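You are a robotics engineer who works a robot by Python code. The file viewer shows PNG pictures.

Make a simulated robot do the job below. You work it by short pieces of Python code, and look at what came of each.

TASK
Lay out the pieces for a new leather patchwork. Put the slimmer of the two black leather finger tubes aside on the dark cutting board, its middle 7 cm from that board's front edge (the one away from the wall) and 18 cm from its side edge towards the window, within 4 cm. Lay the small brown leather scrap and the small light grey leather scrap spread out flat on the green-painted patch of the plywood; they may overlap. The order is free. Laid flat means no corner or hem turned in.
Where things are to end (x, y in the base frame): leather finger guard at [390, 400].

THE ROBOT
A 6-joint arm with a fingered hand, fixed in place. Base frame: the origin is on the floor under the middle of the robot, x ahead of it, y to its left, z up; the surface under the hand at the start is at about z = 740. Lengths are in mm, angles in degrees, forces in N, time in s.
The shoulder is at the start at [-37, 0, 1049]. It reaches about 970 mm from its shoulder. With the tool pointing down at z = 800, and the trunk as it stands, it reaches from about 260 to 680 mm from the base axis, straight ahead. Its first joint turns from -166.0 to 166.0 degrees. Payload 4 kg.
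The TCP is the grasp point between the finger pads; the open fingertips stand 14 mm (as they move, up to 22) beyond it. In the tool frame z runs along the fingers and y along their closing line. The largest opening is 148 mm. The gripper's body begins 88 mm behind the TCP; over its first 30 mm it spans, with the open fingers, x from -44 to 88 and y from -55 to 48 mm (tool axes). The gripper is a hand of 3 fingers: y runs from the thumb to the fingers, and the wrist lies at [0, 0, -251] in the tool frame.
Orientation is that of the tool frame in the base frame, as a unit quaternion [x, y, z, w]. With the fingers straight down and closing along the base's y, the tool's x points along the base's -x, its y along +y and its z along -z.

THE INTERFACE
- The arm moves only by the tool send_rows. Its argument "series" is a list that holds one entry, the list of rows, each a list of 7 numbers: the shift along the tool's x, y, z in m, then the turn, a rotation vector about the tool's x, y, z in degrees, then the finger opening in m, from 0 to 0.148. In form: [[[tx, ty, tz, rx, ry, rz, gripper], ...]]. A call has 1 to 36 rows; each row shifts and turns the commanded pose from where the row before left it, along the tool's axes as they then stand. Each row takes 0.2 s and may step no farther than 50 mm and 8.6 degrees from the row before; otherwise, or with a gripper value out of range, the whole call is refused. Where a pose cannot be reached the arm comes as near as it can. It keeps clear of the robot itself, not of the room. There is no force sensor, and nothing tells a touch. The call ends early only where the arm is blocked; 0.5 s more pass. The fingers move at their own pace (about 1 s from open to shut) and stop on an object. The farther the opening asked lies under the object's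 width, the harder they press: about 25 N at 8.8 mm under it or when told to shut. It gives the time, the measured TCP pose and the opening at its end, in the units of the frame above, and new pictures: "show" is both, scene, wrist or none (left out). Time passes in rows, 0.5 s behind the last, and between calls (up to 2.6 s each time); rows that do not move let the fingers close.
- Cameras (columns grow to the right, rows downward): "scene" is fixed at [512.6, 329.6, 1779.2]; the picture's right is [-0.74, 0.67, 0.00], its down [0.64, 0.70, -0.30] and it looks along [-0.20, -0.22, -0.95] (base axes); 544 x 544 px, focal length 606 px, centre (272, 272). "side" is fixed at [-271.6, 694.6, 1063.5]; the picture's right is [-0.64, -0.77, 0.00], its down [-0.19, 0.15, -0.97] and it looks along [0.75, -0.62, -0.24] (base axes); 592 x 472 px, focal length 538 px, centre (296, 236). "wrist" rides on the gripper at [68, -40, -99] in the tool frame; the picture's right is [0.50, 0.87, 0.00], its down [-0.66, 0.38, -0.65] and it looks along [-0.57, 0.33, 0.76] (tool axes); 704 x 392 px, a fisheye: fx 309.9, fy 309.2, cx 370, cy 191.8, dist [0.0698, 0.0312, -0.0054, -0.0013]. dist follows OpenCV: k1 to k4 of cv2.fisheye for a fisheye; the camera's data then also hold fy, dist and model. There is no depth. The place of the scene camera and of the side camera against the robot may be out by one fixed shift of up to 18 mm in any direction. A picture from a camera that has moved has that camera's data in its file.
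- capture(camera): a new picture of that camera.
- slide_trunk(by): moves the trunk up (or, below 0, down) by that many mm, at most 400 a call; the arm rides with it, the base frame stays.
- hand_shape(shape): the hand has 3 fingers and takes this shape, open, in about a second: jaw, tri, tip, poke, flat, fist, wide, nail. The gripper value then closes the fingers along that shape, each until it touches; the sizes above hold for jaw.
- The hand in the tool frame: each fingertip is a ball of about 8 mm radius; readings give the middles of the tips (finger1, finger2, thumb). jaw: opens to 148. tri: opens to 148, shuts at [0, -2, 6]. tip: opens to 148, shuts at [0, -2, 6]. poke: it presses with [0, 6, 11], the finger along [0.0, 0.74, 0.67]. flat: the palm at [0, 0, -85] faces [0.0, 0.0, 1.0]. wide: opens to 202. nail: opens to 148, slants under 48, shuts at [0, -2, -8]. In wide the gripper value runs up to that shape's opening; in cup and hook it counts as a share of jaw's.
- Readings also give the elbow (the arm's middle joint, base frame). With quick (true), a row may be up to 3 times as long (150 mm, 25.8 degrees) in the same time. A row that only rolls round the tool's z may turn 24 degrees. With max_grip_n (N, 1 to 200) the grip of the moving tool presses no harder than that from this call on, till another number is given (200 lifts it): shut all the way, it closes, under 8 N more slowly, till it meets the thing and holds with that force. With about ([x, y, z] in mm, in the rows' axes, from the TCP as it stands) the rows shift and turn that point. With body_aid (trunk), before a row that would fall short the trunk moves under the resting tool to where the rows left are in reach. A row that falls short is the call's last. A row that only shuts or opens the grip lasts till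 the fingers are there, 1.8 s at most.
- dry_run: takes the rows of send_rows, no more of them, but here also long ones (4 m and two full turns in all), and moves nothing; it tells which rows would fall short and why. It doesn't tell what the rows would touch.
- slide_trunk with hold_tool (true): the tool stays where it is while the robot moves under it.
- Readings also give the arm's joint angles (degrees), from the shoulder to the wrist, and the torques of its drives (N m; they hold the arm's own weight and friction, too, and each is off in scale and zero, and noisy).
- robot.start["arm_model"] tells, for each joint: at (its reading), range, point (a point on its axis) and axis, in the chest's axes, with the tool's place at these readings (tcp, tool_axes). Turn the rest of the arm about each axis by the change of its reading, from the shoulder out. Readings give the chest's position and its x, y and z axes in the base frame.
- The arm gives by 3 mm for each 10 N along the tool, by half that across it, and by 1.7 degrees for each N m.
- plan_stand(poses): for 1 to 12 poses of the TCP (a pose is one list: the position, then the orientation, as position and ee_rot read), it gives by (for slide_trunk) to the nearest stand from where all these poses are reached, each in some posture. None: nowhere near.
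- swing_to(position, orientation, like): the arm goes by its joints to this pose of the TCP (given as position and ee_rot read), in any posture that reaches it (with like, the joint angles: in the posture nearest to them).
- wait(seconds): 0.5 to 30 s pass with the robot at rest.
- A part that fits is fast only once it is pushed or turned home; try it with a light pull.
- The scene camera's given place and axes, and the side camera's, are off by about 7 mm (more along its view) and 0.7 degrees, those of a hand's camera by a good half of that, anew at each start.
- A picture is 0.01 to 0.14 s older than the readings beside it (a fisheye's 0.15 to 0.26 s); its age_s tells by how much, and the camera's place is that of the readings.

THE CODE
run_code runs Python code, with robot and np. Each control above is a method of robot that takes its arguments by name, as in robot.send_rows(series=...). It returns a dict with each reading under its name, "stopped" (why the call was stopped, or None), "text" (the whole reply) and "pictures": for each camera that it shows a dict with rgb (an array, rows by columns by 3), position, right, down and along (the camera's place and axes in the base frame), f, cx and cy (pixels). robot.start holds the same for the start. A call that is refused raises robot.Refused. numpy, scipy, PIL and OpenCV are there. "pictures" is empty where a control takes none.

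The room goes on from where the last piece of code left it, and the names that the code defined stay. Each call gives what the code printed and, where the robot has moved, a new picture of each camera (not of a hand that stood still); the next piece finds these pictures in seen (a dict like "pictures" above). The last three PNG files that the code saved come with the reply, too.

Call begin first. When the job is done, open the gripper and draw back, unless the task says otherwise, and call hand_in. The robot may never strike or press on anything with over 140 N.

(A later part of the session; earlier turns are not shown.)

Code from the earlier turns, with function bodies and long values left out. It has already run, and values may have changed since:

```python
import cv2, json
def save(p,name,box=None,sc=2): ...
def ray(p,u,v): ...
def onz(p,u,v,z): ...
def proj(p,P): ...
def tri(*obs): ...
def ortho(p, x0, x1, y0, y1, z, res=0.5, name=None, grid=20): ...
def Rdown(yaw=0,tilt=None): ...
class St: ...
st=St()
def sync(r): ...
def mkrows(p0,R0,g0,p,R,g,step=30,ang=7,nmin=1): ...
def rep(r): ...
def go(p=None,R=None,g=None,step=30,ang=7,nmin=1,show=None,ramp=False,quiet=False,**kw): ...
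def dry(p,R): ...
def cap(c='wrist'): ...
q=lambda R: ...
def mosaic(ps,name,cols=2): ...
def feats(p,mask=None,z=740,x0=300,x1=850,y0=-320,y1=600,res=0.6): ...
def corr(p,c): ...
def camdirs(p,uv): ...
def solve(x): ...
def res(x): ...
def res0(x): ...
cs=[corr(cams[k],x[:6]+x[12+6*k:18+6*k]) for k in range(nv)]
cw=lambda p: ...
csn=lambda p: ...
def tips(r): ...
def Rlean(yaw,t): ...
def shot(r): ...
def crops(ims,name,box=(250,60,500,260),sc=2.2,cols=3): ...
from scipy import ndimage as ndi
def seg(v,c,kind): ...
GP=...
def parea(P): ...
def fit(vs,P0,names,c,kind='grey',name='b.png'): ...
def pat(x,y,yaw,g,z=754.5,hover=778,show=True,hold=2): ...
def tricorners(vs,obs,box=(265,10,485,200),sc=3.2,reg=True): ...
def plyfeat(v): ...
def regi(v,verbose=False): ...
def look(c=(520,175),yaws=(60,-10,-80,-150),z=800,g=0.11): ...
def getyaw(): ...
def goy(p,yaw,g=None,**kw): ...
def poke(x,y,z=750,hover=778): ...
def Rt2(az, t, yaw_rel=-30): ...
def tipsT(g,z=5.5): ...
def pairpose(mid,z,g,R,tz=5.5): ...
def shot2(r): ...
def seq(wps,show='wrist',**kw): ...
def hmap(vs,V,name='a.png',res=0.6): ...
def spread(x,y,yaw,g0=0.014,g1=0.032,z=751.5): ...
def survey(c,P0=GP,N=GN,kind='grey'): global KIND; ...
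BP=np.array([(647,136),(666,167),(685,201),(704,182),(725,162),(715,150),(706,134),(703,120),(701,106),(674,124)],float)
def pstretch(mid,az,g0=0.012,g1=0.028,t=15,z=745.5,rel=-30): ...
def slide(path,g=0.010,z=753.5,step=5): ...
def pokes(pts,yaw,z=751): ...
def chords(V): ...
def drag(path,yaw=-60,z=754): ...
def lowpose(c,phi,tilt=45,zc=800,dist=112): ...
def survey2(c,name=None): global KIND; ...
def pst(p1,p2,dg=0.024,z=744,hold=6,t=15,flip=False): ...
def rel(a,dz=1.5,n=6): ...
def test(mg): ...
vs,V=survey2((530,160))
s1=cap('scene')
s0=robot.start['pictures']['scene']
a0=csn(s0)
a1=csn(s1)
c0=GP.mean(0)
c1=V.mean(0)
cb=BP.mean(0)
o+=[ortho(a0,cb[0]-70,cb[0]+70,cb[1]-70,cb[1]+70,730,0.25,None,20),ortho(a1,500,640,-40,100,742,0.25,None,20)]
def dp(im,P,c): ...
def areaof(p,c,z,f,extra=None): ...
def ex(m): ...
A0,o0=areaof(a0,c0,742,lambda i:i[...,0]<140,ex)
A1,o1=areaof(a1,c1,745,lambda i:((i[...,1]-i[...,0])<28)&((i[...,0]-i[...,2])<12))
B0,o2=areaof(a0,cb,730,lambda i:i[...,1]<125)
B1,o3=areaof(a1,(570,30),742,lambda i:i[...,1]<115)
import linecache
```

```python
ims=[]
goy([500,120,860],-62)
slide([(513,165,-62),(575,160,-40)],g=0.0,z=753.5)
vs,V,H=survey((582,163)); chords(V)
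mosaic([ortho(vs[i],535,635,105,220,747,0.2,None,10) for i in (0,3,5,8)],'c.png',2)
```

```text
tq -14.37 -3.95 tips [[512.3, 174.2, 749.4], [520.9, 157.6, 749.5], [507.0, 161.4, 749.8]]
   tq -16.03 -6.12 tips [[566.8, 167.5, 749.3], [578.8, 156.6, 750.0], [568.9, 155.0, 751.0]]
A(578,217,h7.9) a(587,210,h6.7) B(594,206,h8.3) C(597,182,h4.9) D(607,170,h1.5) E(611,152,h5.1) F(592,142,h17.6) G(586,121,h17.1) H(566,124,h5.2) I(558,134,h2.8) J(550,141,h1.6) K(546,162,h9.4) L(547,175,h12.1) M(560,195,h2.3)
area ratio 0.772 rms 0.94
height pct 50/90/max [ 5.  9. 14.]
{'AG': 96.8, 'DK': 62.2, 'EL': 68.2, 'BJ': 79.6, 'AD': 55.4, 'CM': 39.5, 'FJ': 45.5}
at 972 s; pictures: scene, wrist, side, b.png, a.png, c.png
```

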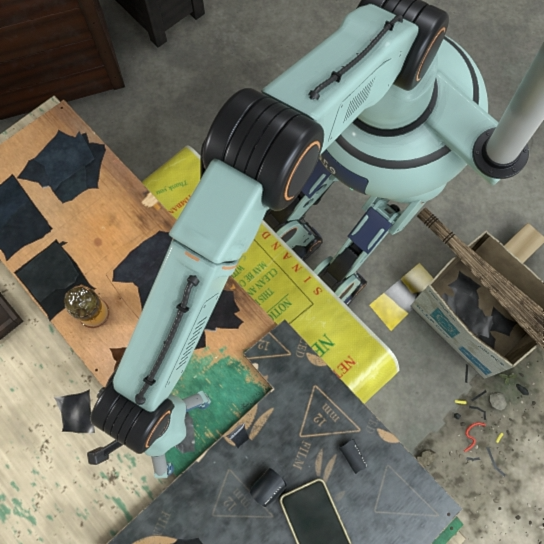

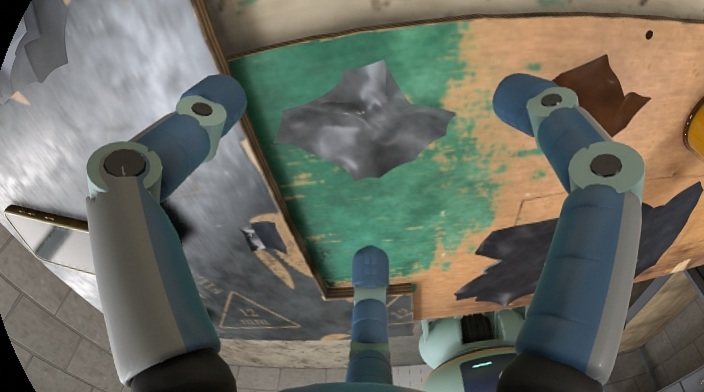

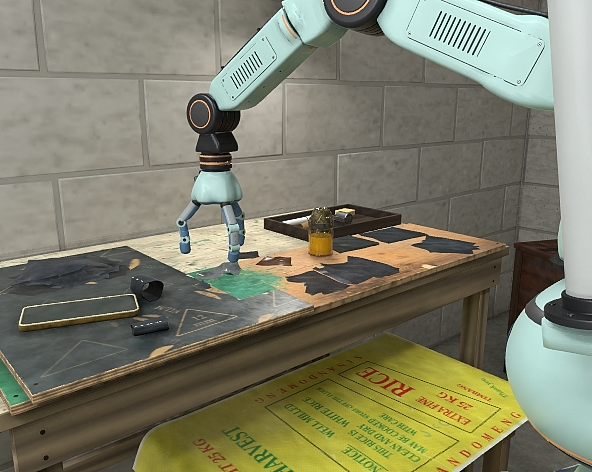

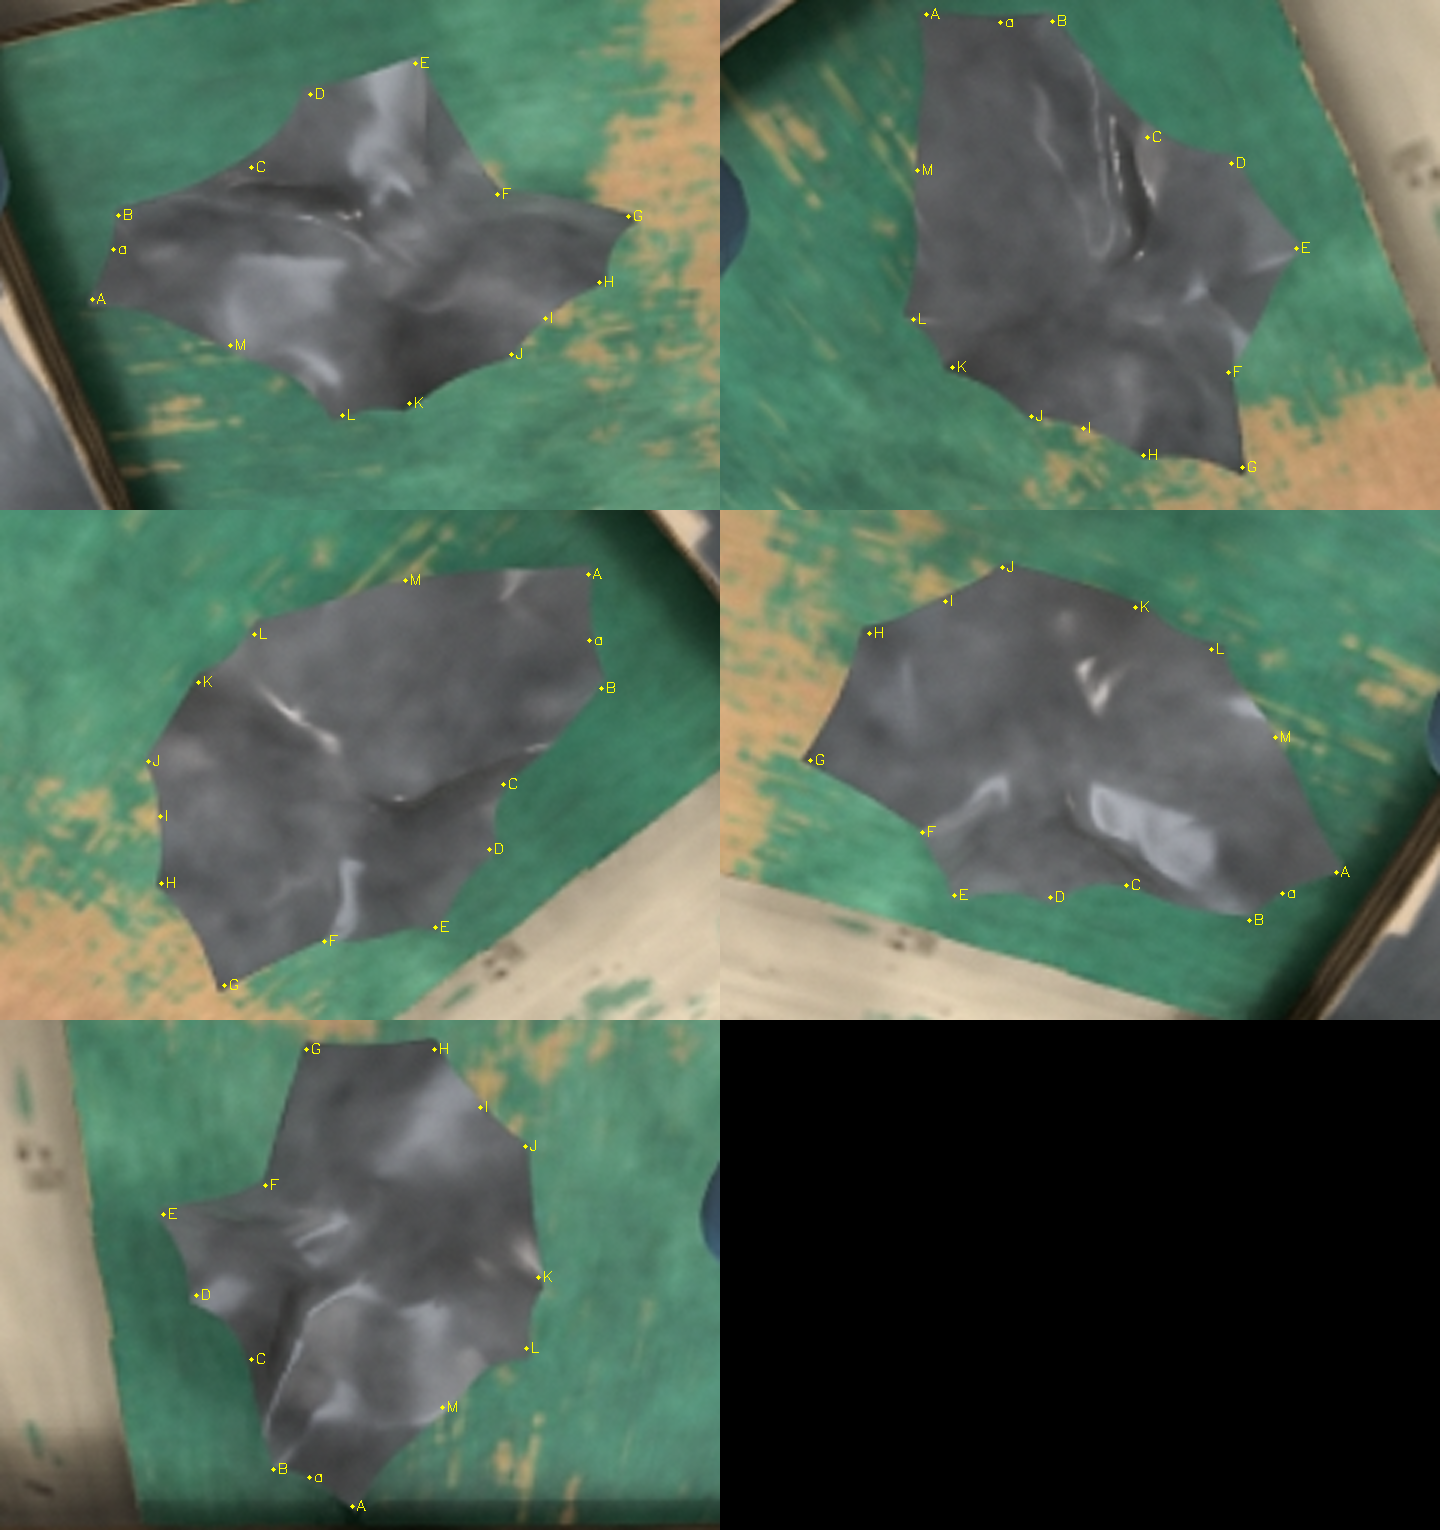

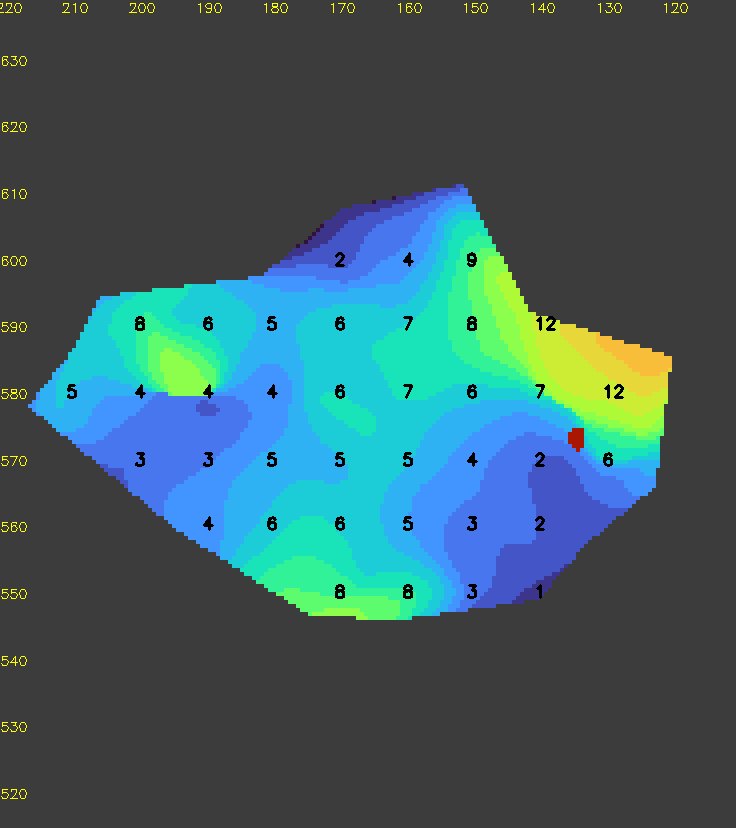

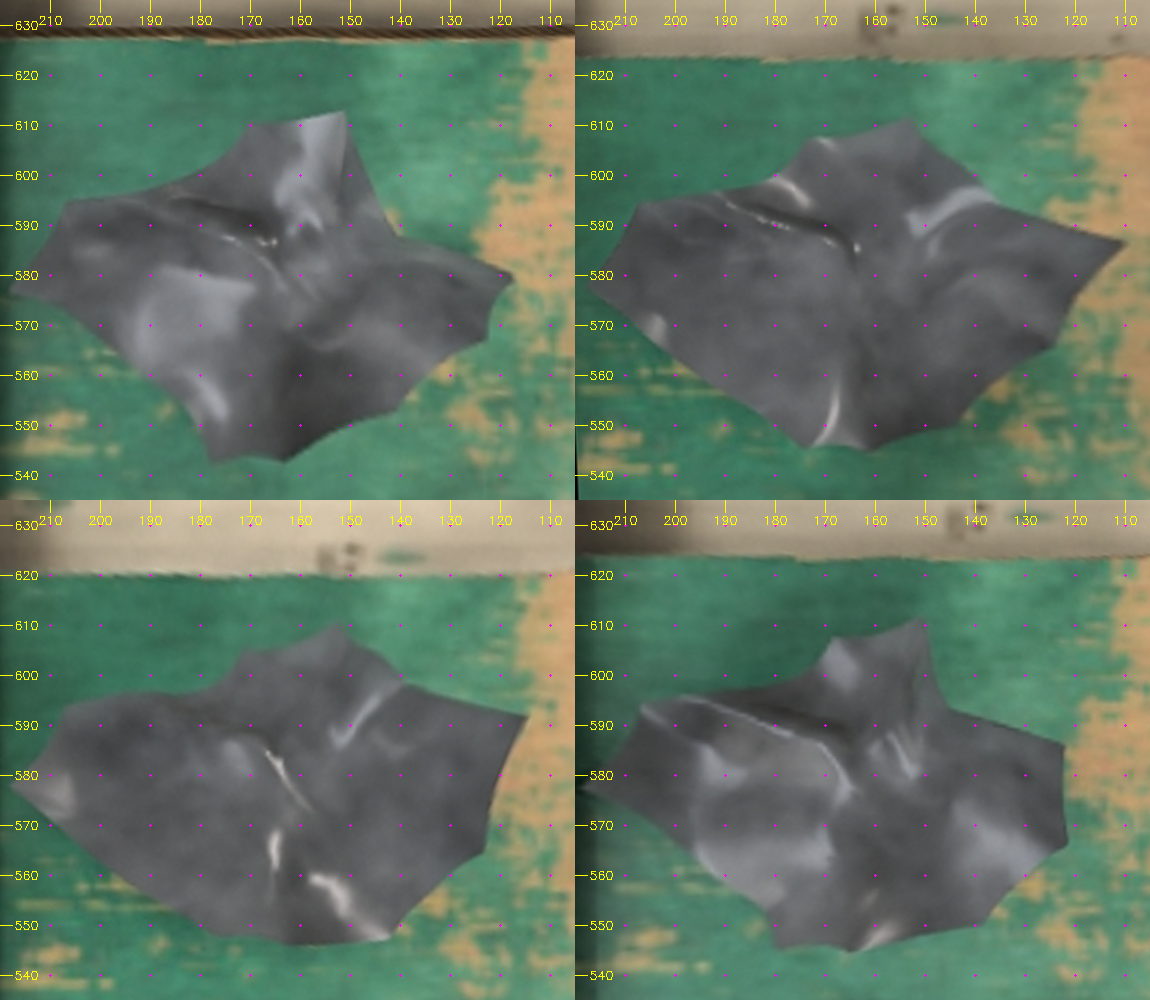

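```python
ims=[]
goy([575,170,808],-180,max_grip_n=200)
drag([(574,169),(615,167)],yaw=-180)
vs=look((620,161),yaws=(-180,-100,-20,50),z=800)
mosaic([ortho(v,570,670,100,225,746,0.2,None,10) for v in vs],'a.png',2)
```

```text
tq -19.32 -6.85 tips [[629.2, 157.1, 788.4], [596.5, 155.7, 788.4], [613.6, 165.1, 749.7]]
at 993 s; pictures: scene, wrist, side, a.png
```

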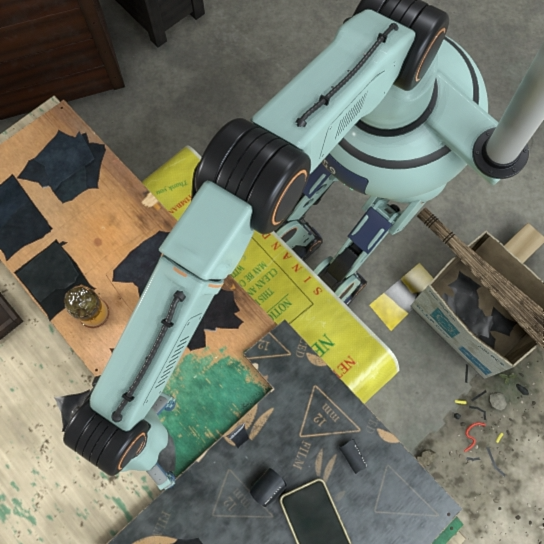

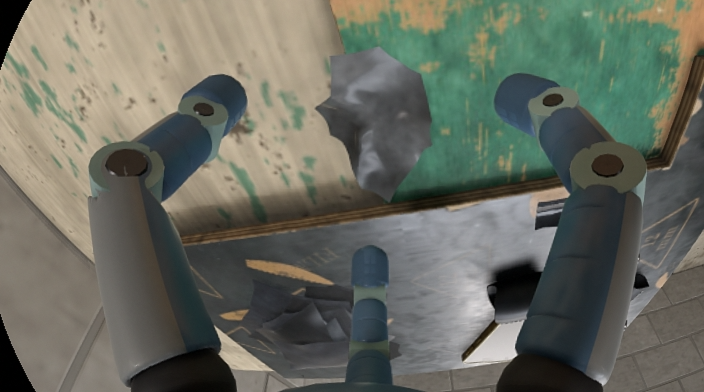

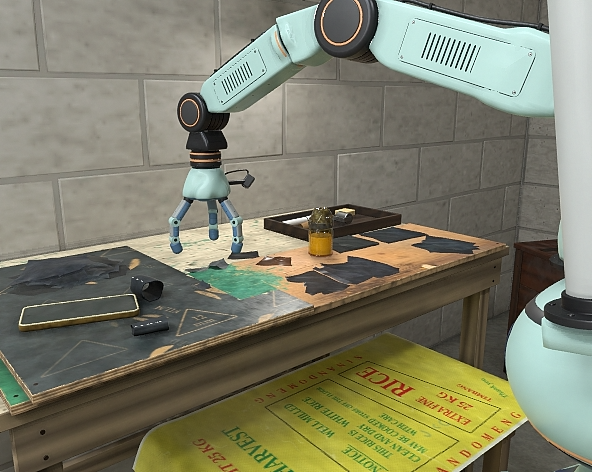

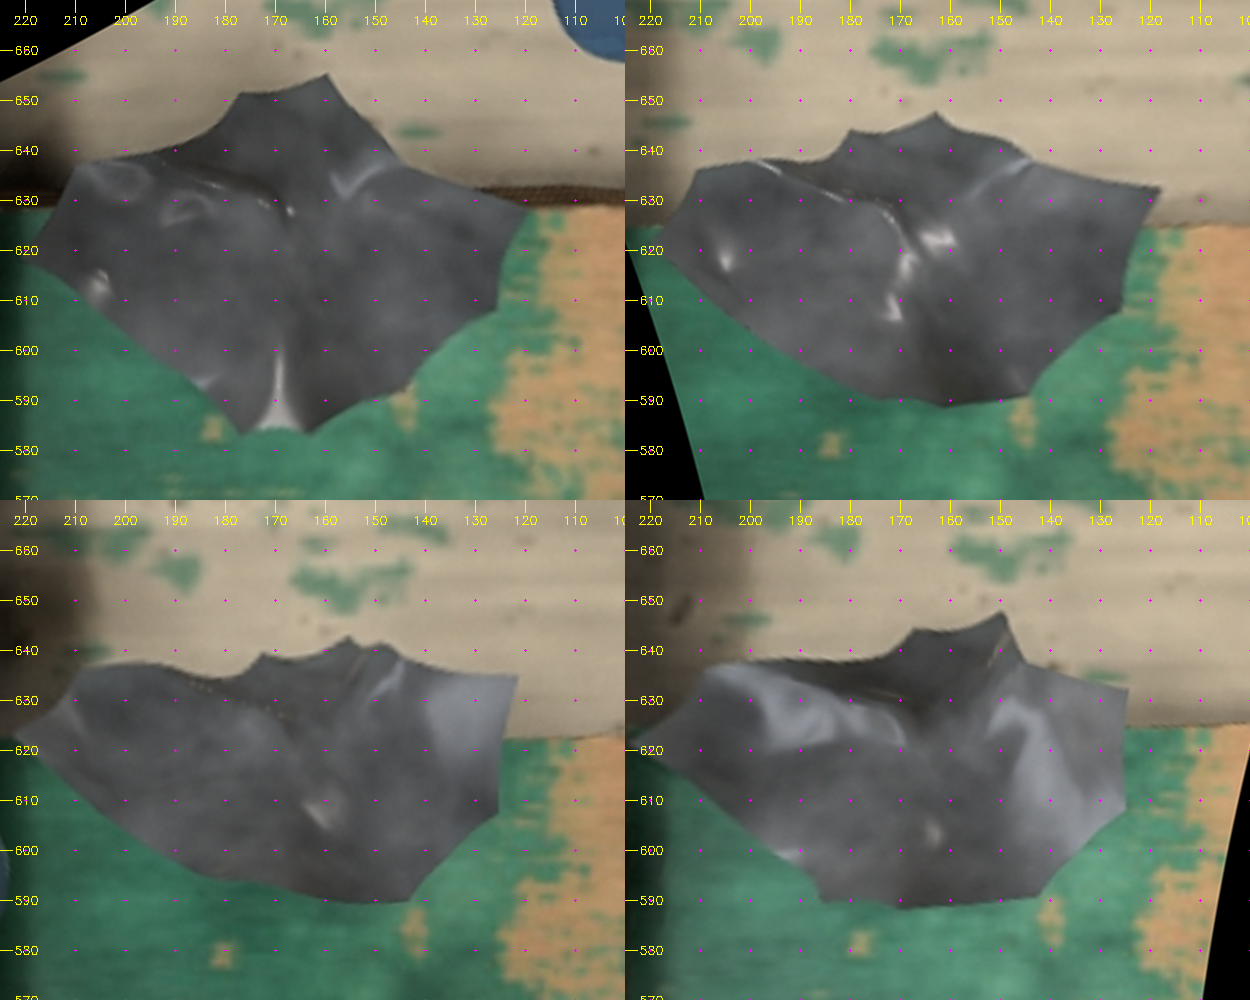

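```python
ims=[]
drag([(607,170),(614,162)],yaw=-180)
vs=look((625,155),yaws=(-180,-100,-20,50),z=800)
mosaic([ortho(v,570,670,100,225,746,0.2,None,10) for v in vs],'a.png',2)
```

```text
tq -20.93 -6.8 tips [[630.0, 154.4, 788.4], [598.2, 153.9, 788.3], [613.8, 162.9, 748.9]]
at 1017 s; pictures: scene, wrist, side, a.png
```

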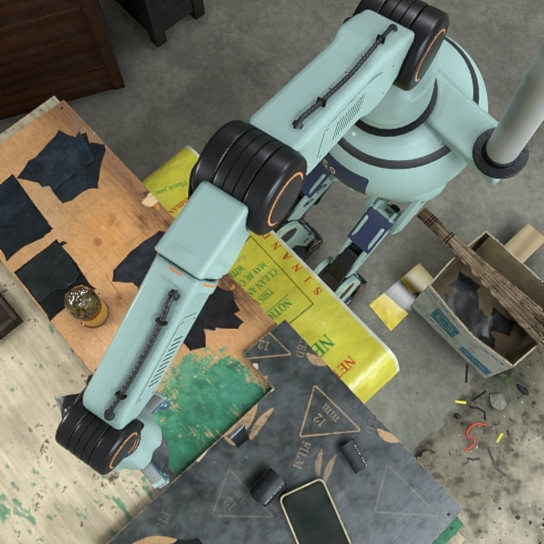

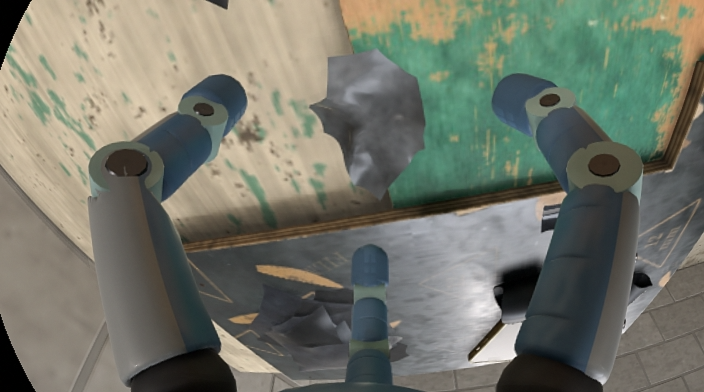

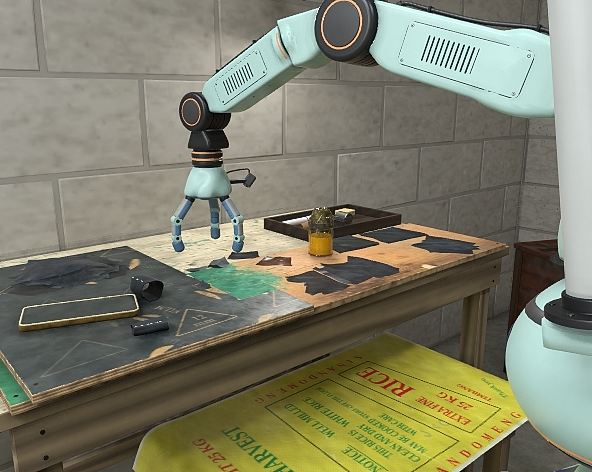

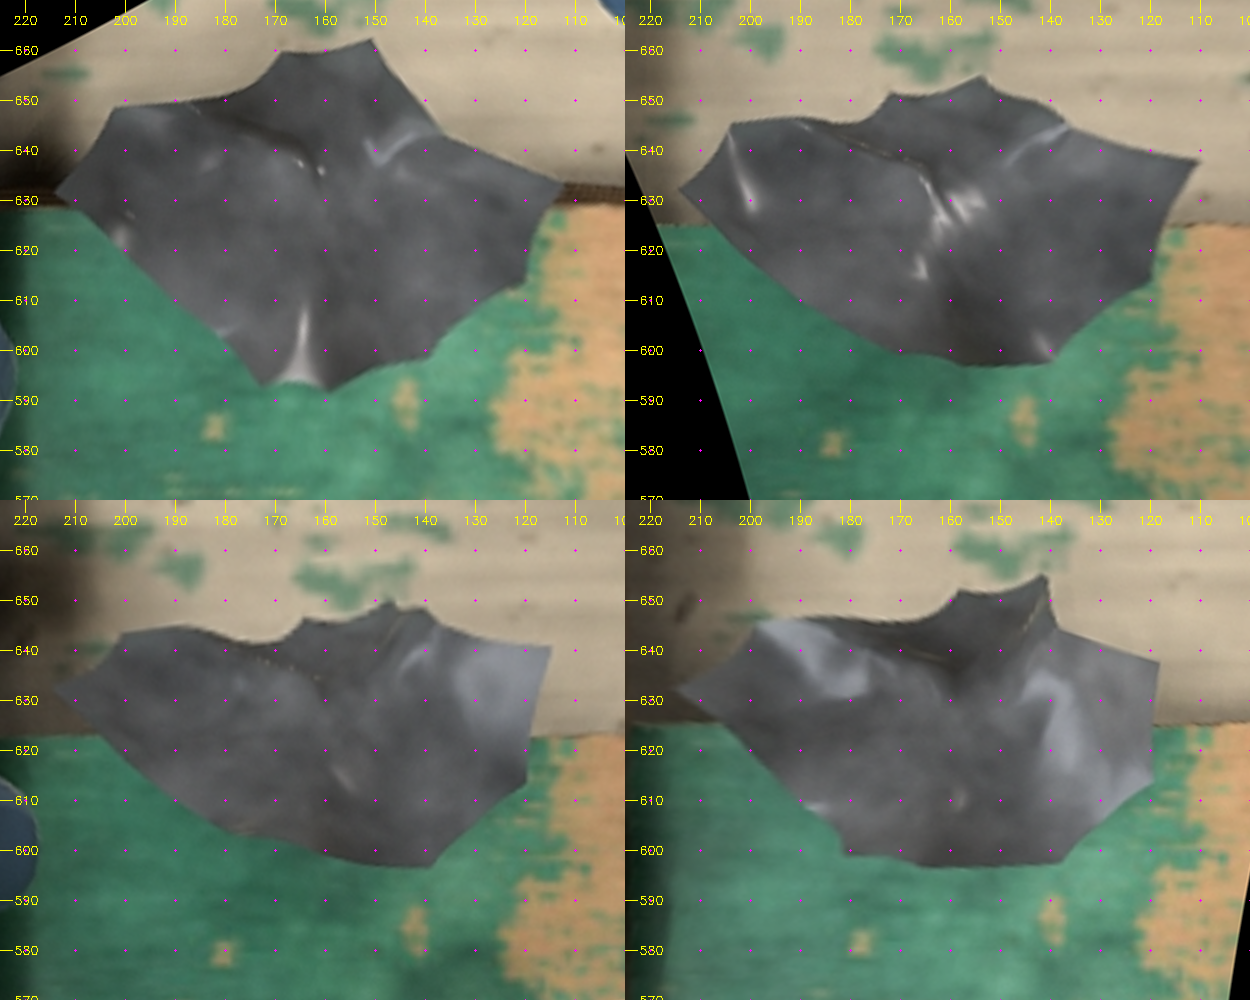

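```python
goy([630,167,808],-180)
r=robot.hand_shape(shape='poke'); st.g=0.148
ims=[]
go([637,171,775],step=10,quiet=True)
for z in (756,750,745,741):
    shot2(go([637,171,z],step=3,quiet=True))
crops(ims,'a.png',(230,30,530,300),2.3,2)
save(cap('side'),'b.png',(150,200,290,300),6)
```

```text
tq -24.85 -8.19 tips [[653.4, 162.0, 789.1], [619.8, 161.1, 789.2], [635.3, 170.9, 750.0]]
   tq -24.43 -8.09 tips [[654.8, 161.3, 781.1], [621.3, 160.4, 781.2], [636.8, 170.2, 742.0]]
   tq -22.81 -7.92 tips [[654.0, 160.8, 777.2], [620.4, 159.8, 777.4], [635.8, 169.7, 738.2]]
   tq -20.05 -6.74 tips [[655.1, 162.6, 775.8], [621.5, 161.6, 776.0], [638.4, 170.9, 738.0]]
at 1031 s; pictures: scene, wrist, side, a.png, b.png
```

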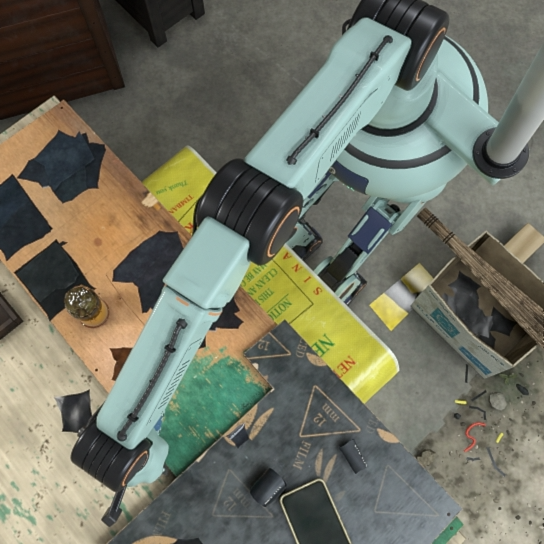

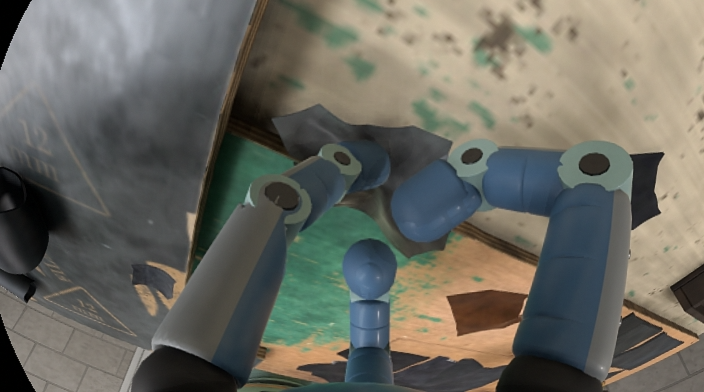

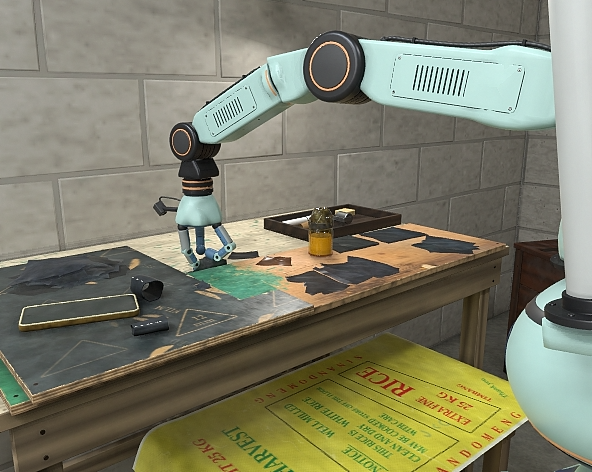

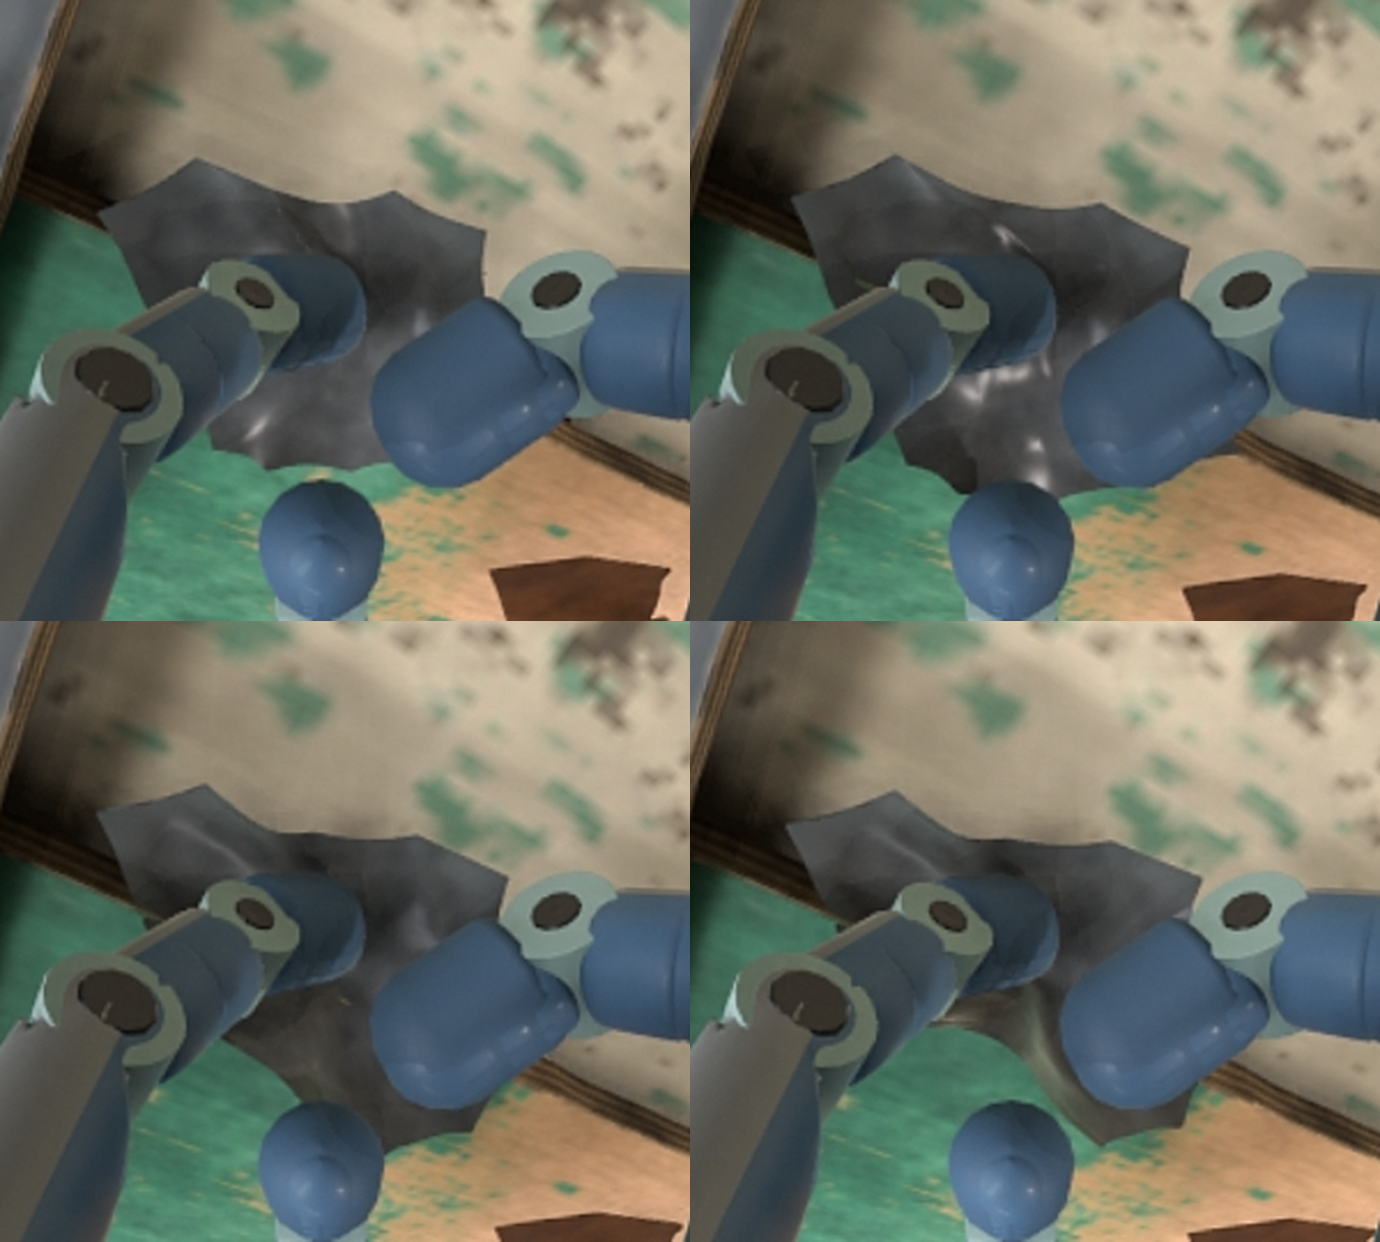

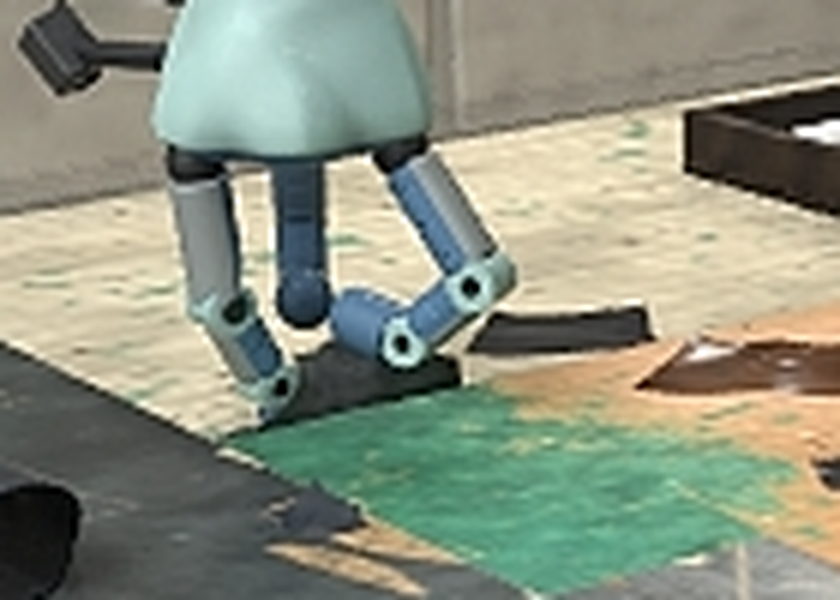

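```python
go([637,171,756],step=2,quiet=True)
go([637,171,780],step=5,quiet=True)
go([630,165,808],quiet=True)
r=robot.hand_shape(shape='tip'); st.g=0.148
vs=look((625,158),yaws=(-220,-150,-80,-10,50),z=800)
mosaic([ortho(v,570,670,100,225,744,0.2,None,10) for v in vs[::4]+vs[1:4:2]],'a.png',2)
```

```text
at 1046 s; pictures: scene, wrist, side, a.png
```

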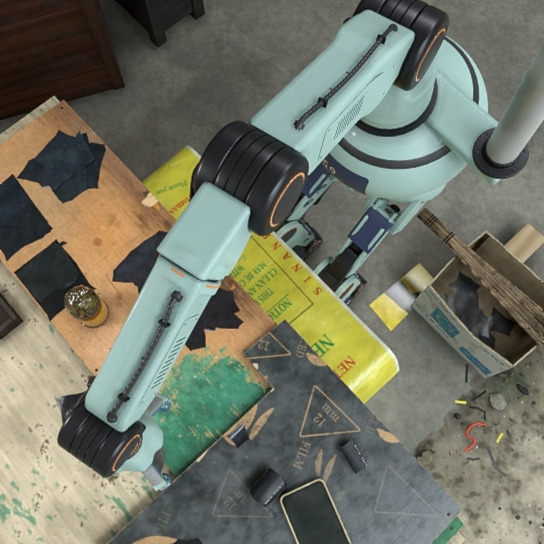

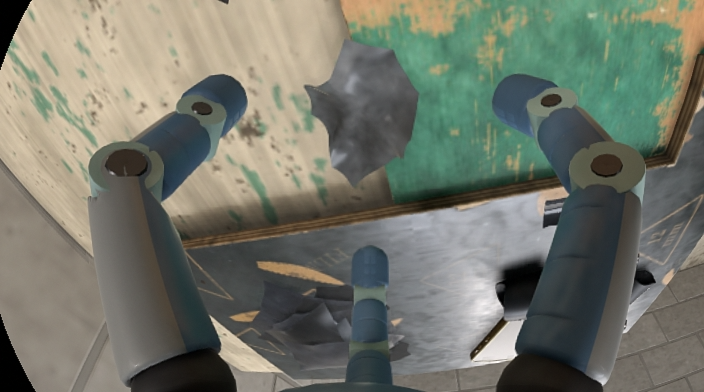

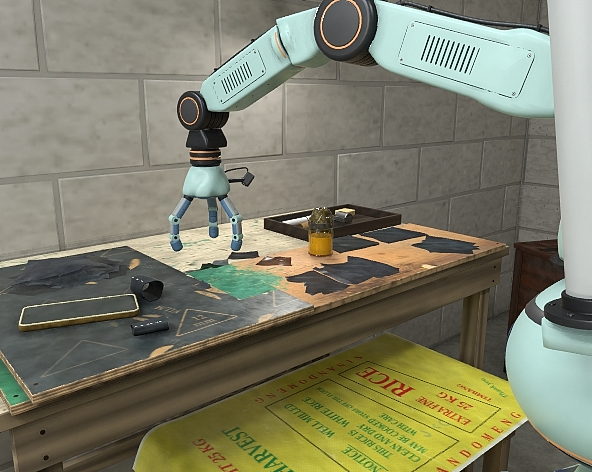

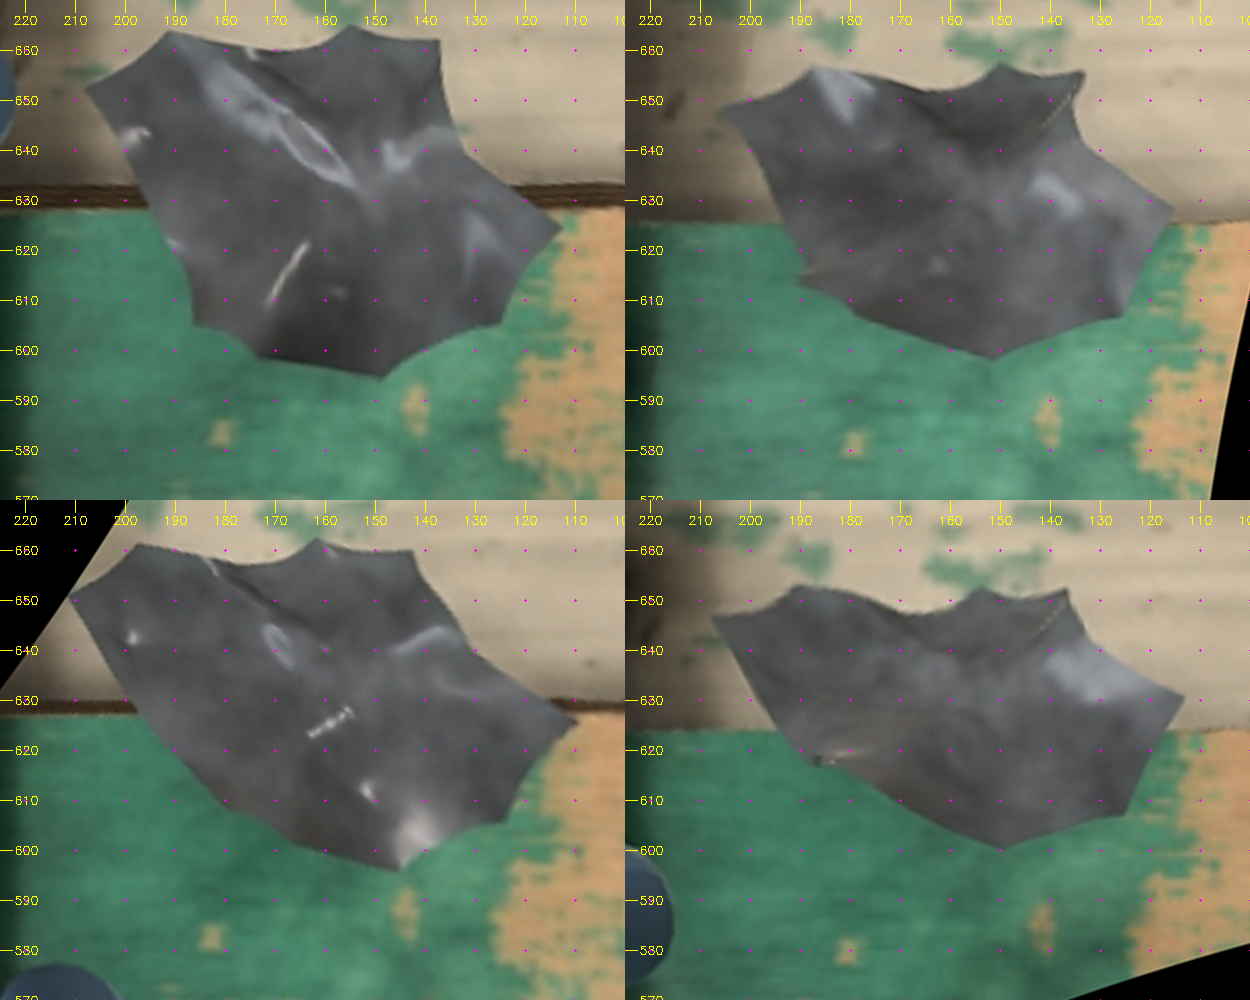

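```python
ims=[]
drag([(608,148),(590,148),(540,152)],yaw=-30)
vs,V,H=survey((558,160)); chords(V)
```

```text
tq -18.9 -6.0 tips [[581.7, 164.9, 785.9], [609.0, 148.2, 787.4], [593.0, 150.2, 747.9]]
   tq -16.59 -4.05 tips [[530.7, 167.4, 787.7], [558.1, 150.8, 789.3], [540.7, 150.1, 749.8]]
A(574,212,h11.1) a(581,204,h8.5) B(587,199,h8.9) C(585,173,h3.9) D(592,160,h2.7) E(591,142,h4.3) F(570,135,h13.9) G(560,115,h10.2) H(540,125,h2.4) I(535,137,h2.8) J(528,147,h3.6) K(532,166,h13.3) L(537,179,h15.0) M(552,197,h3.2)
area ratio 0.779 rms 0.92
height pct 50/90/max [ 5.  8. 11.]
{'AG': 98.2, 'DK': 62.0, 'EL': 66.9, 'BJ': 78.7, 'AD': 55.8, 'CM': 40.3, 'FJ': 44.9}
at 1074 s; pictures: scene, wrist, side, b.png, a.png
```

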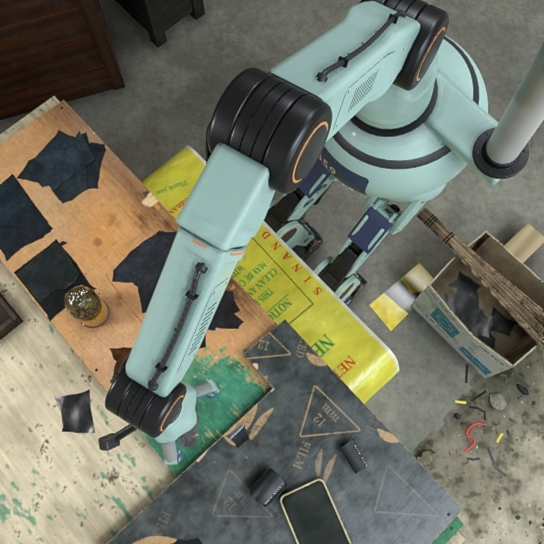

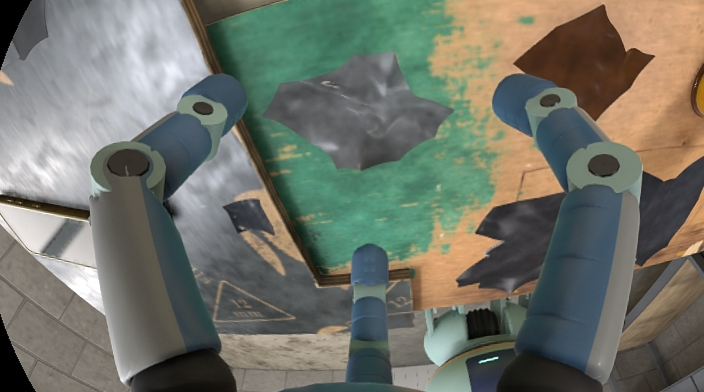

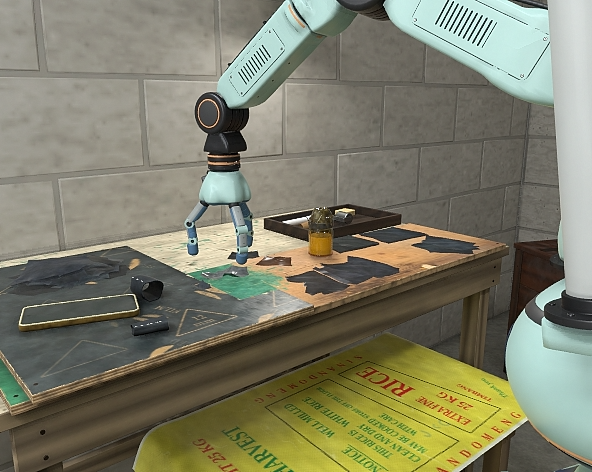

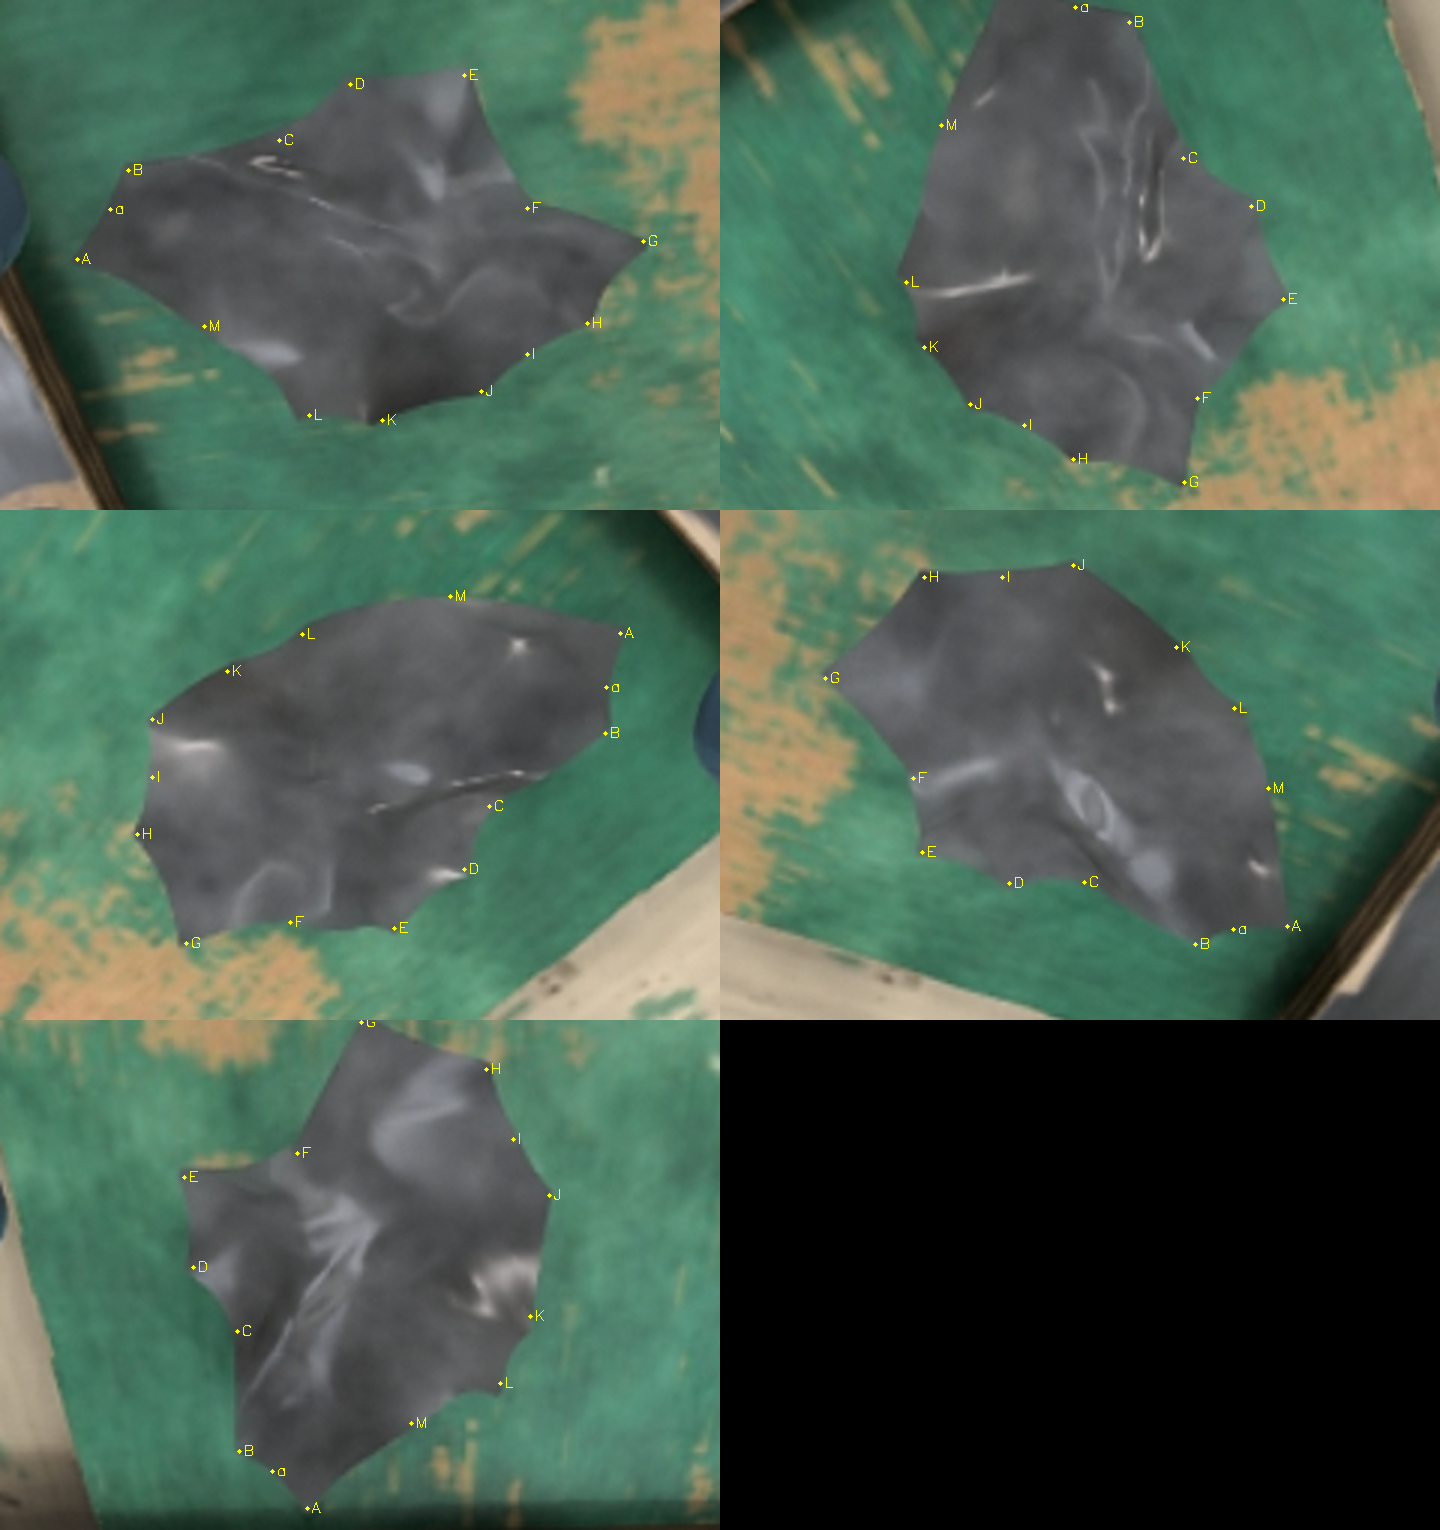

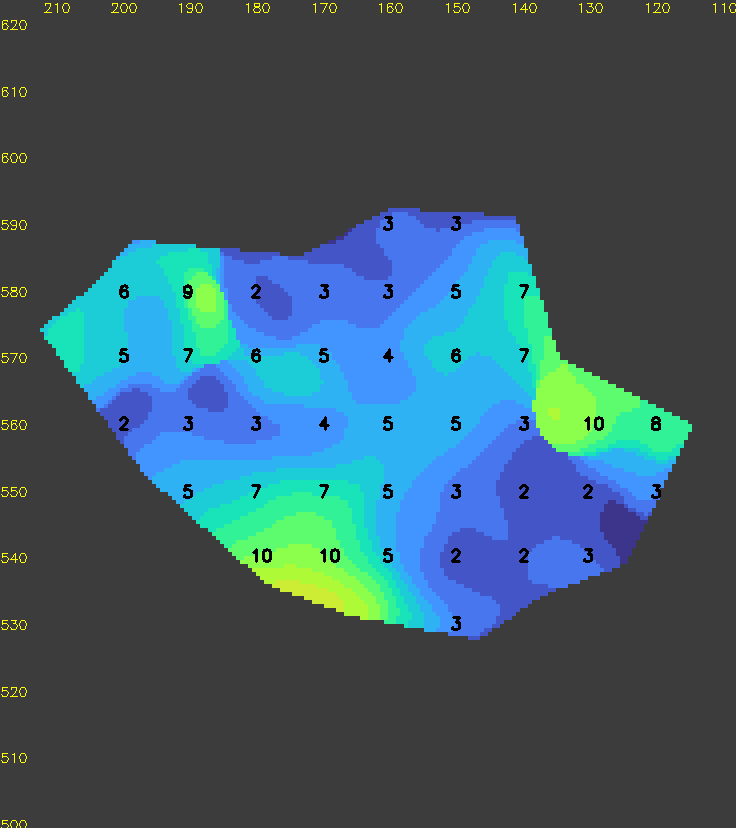

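```python
from scipy.interpolate import RBFInterpolator
def trueortho(vs,V,H,res=0.3):
    c=V.mean(0);x0,x1,y0,y1=c[0]-62,c[0]+62,c[1]-55,c[1]+55
    xs=np.arange(x1,x0,-res);ys=np.arange(y1,y0,-res);X,Y=np.meshgrid(xs,ys,indexing='ij')
    gx,gy=np.meshgrid(np.arange(x0,x1,5),np.arange(y0,y1,5),indexing='ij');G=np.c_[gx.ravel(),gy.ravel()]
    d=np.array([cv2.pointPolygonTest(V[:,:2].astype(np.float32),(float(a),float(b)),True) for a,b in G]);G=G[d>4]
    h=ndi.map_coordinates(ndi.median_filter(H,15),[(x1-G[:,0])/.6,(y1-G[:,1])/.6],order=1)
    f=RBFInterpolator(np.r_[G,V[:,:2]],np.r_[h,V[:,2]-740],smoothing=np.r_[np.full(len(G),300.),np.full(len(V),30.)])
    Z=cv2.resize(f(np.c_[X[::4,::4].ravel(),Y[::4,::4].ravel()]).reshape(X[::4,::4].shape),X.shape[::-1])+740
    P=np.stack([X,Y,Z],-1);I=[]
    for v in vs:
        uv=proj(v,P).astype(np.float32);g=np.log(v['rgb'].astype(np.float32).mean(-1)+5)
        I.append(cv2.remap(g,uv[...,0],uv[...,1],cv2.INTER_CUBIC))
    m=np.zeros(X.shape,np.uint8);cv2.fillPoly(m,[np.stack([(y1-V[:,1])/res,(x1-V[:,0])/res],1).astype(np.int32)],1)
    return I,m,(x1,y1,res),Z
def hp(g,m,s1=2,s2=14):
    m=cv2.erode(m,np.ones((9,9),np.uint8)).astype(np.float32)
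    bl=lambda a,s:cv2.GaussianBlur(a*m,(0,0),s)/(cv2.GaussianBlur(m,(0,0),s)+1e-3)
    return (bl(g,s1)-bl(g,s2))*m
I,m,fr,Z=trueortho(vs,V,H);T1=np.median([hp(g,m) for g in I],0)
c0=GP.mean(0);fr0=(c0[0]+62,c0[1]+55,0.3)
m0=np.zeros(m.shape,np.uint8);cv2.fillPoly(m0,[np.stack([(fr0[1]-GP[:,1])/.3,(fr0[0]-GP[:,0])/.3],1).astype(np.int32)],1)
I0=[np.log(ortho(cs[k],c0[0]-62,c0[0]+62,c0[1]-55,c0[1]+55,741.5,0.3,None,0).astype(np.float32).mean(-1)+5)[:m.shape[0],:m.shape[1]] for k in (3,4,5)]
sh=lambda t:cv2.resize(np.clip(128+t*2200,0,255).astype(np.uint8),None,fx=1.3,fy=1.3)
mosaic([sh(hp(g,m0)) for g in I0]+[sh(T1)],'a.png',2)
```

```text
at 1074 s; pictures: a.png
```

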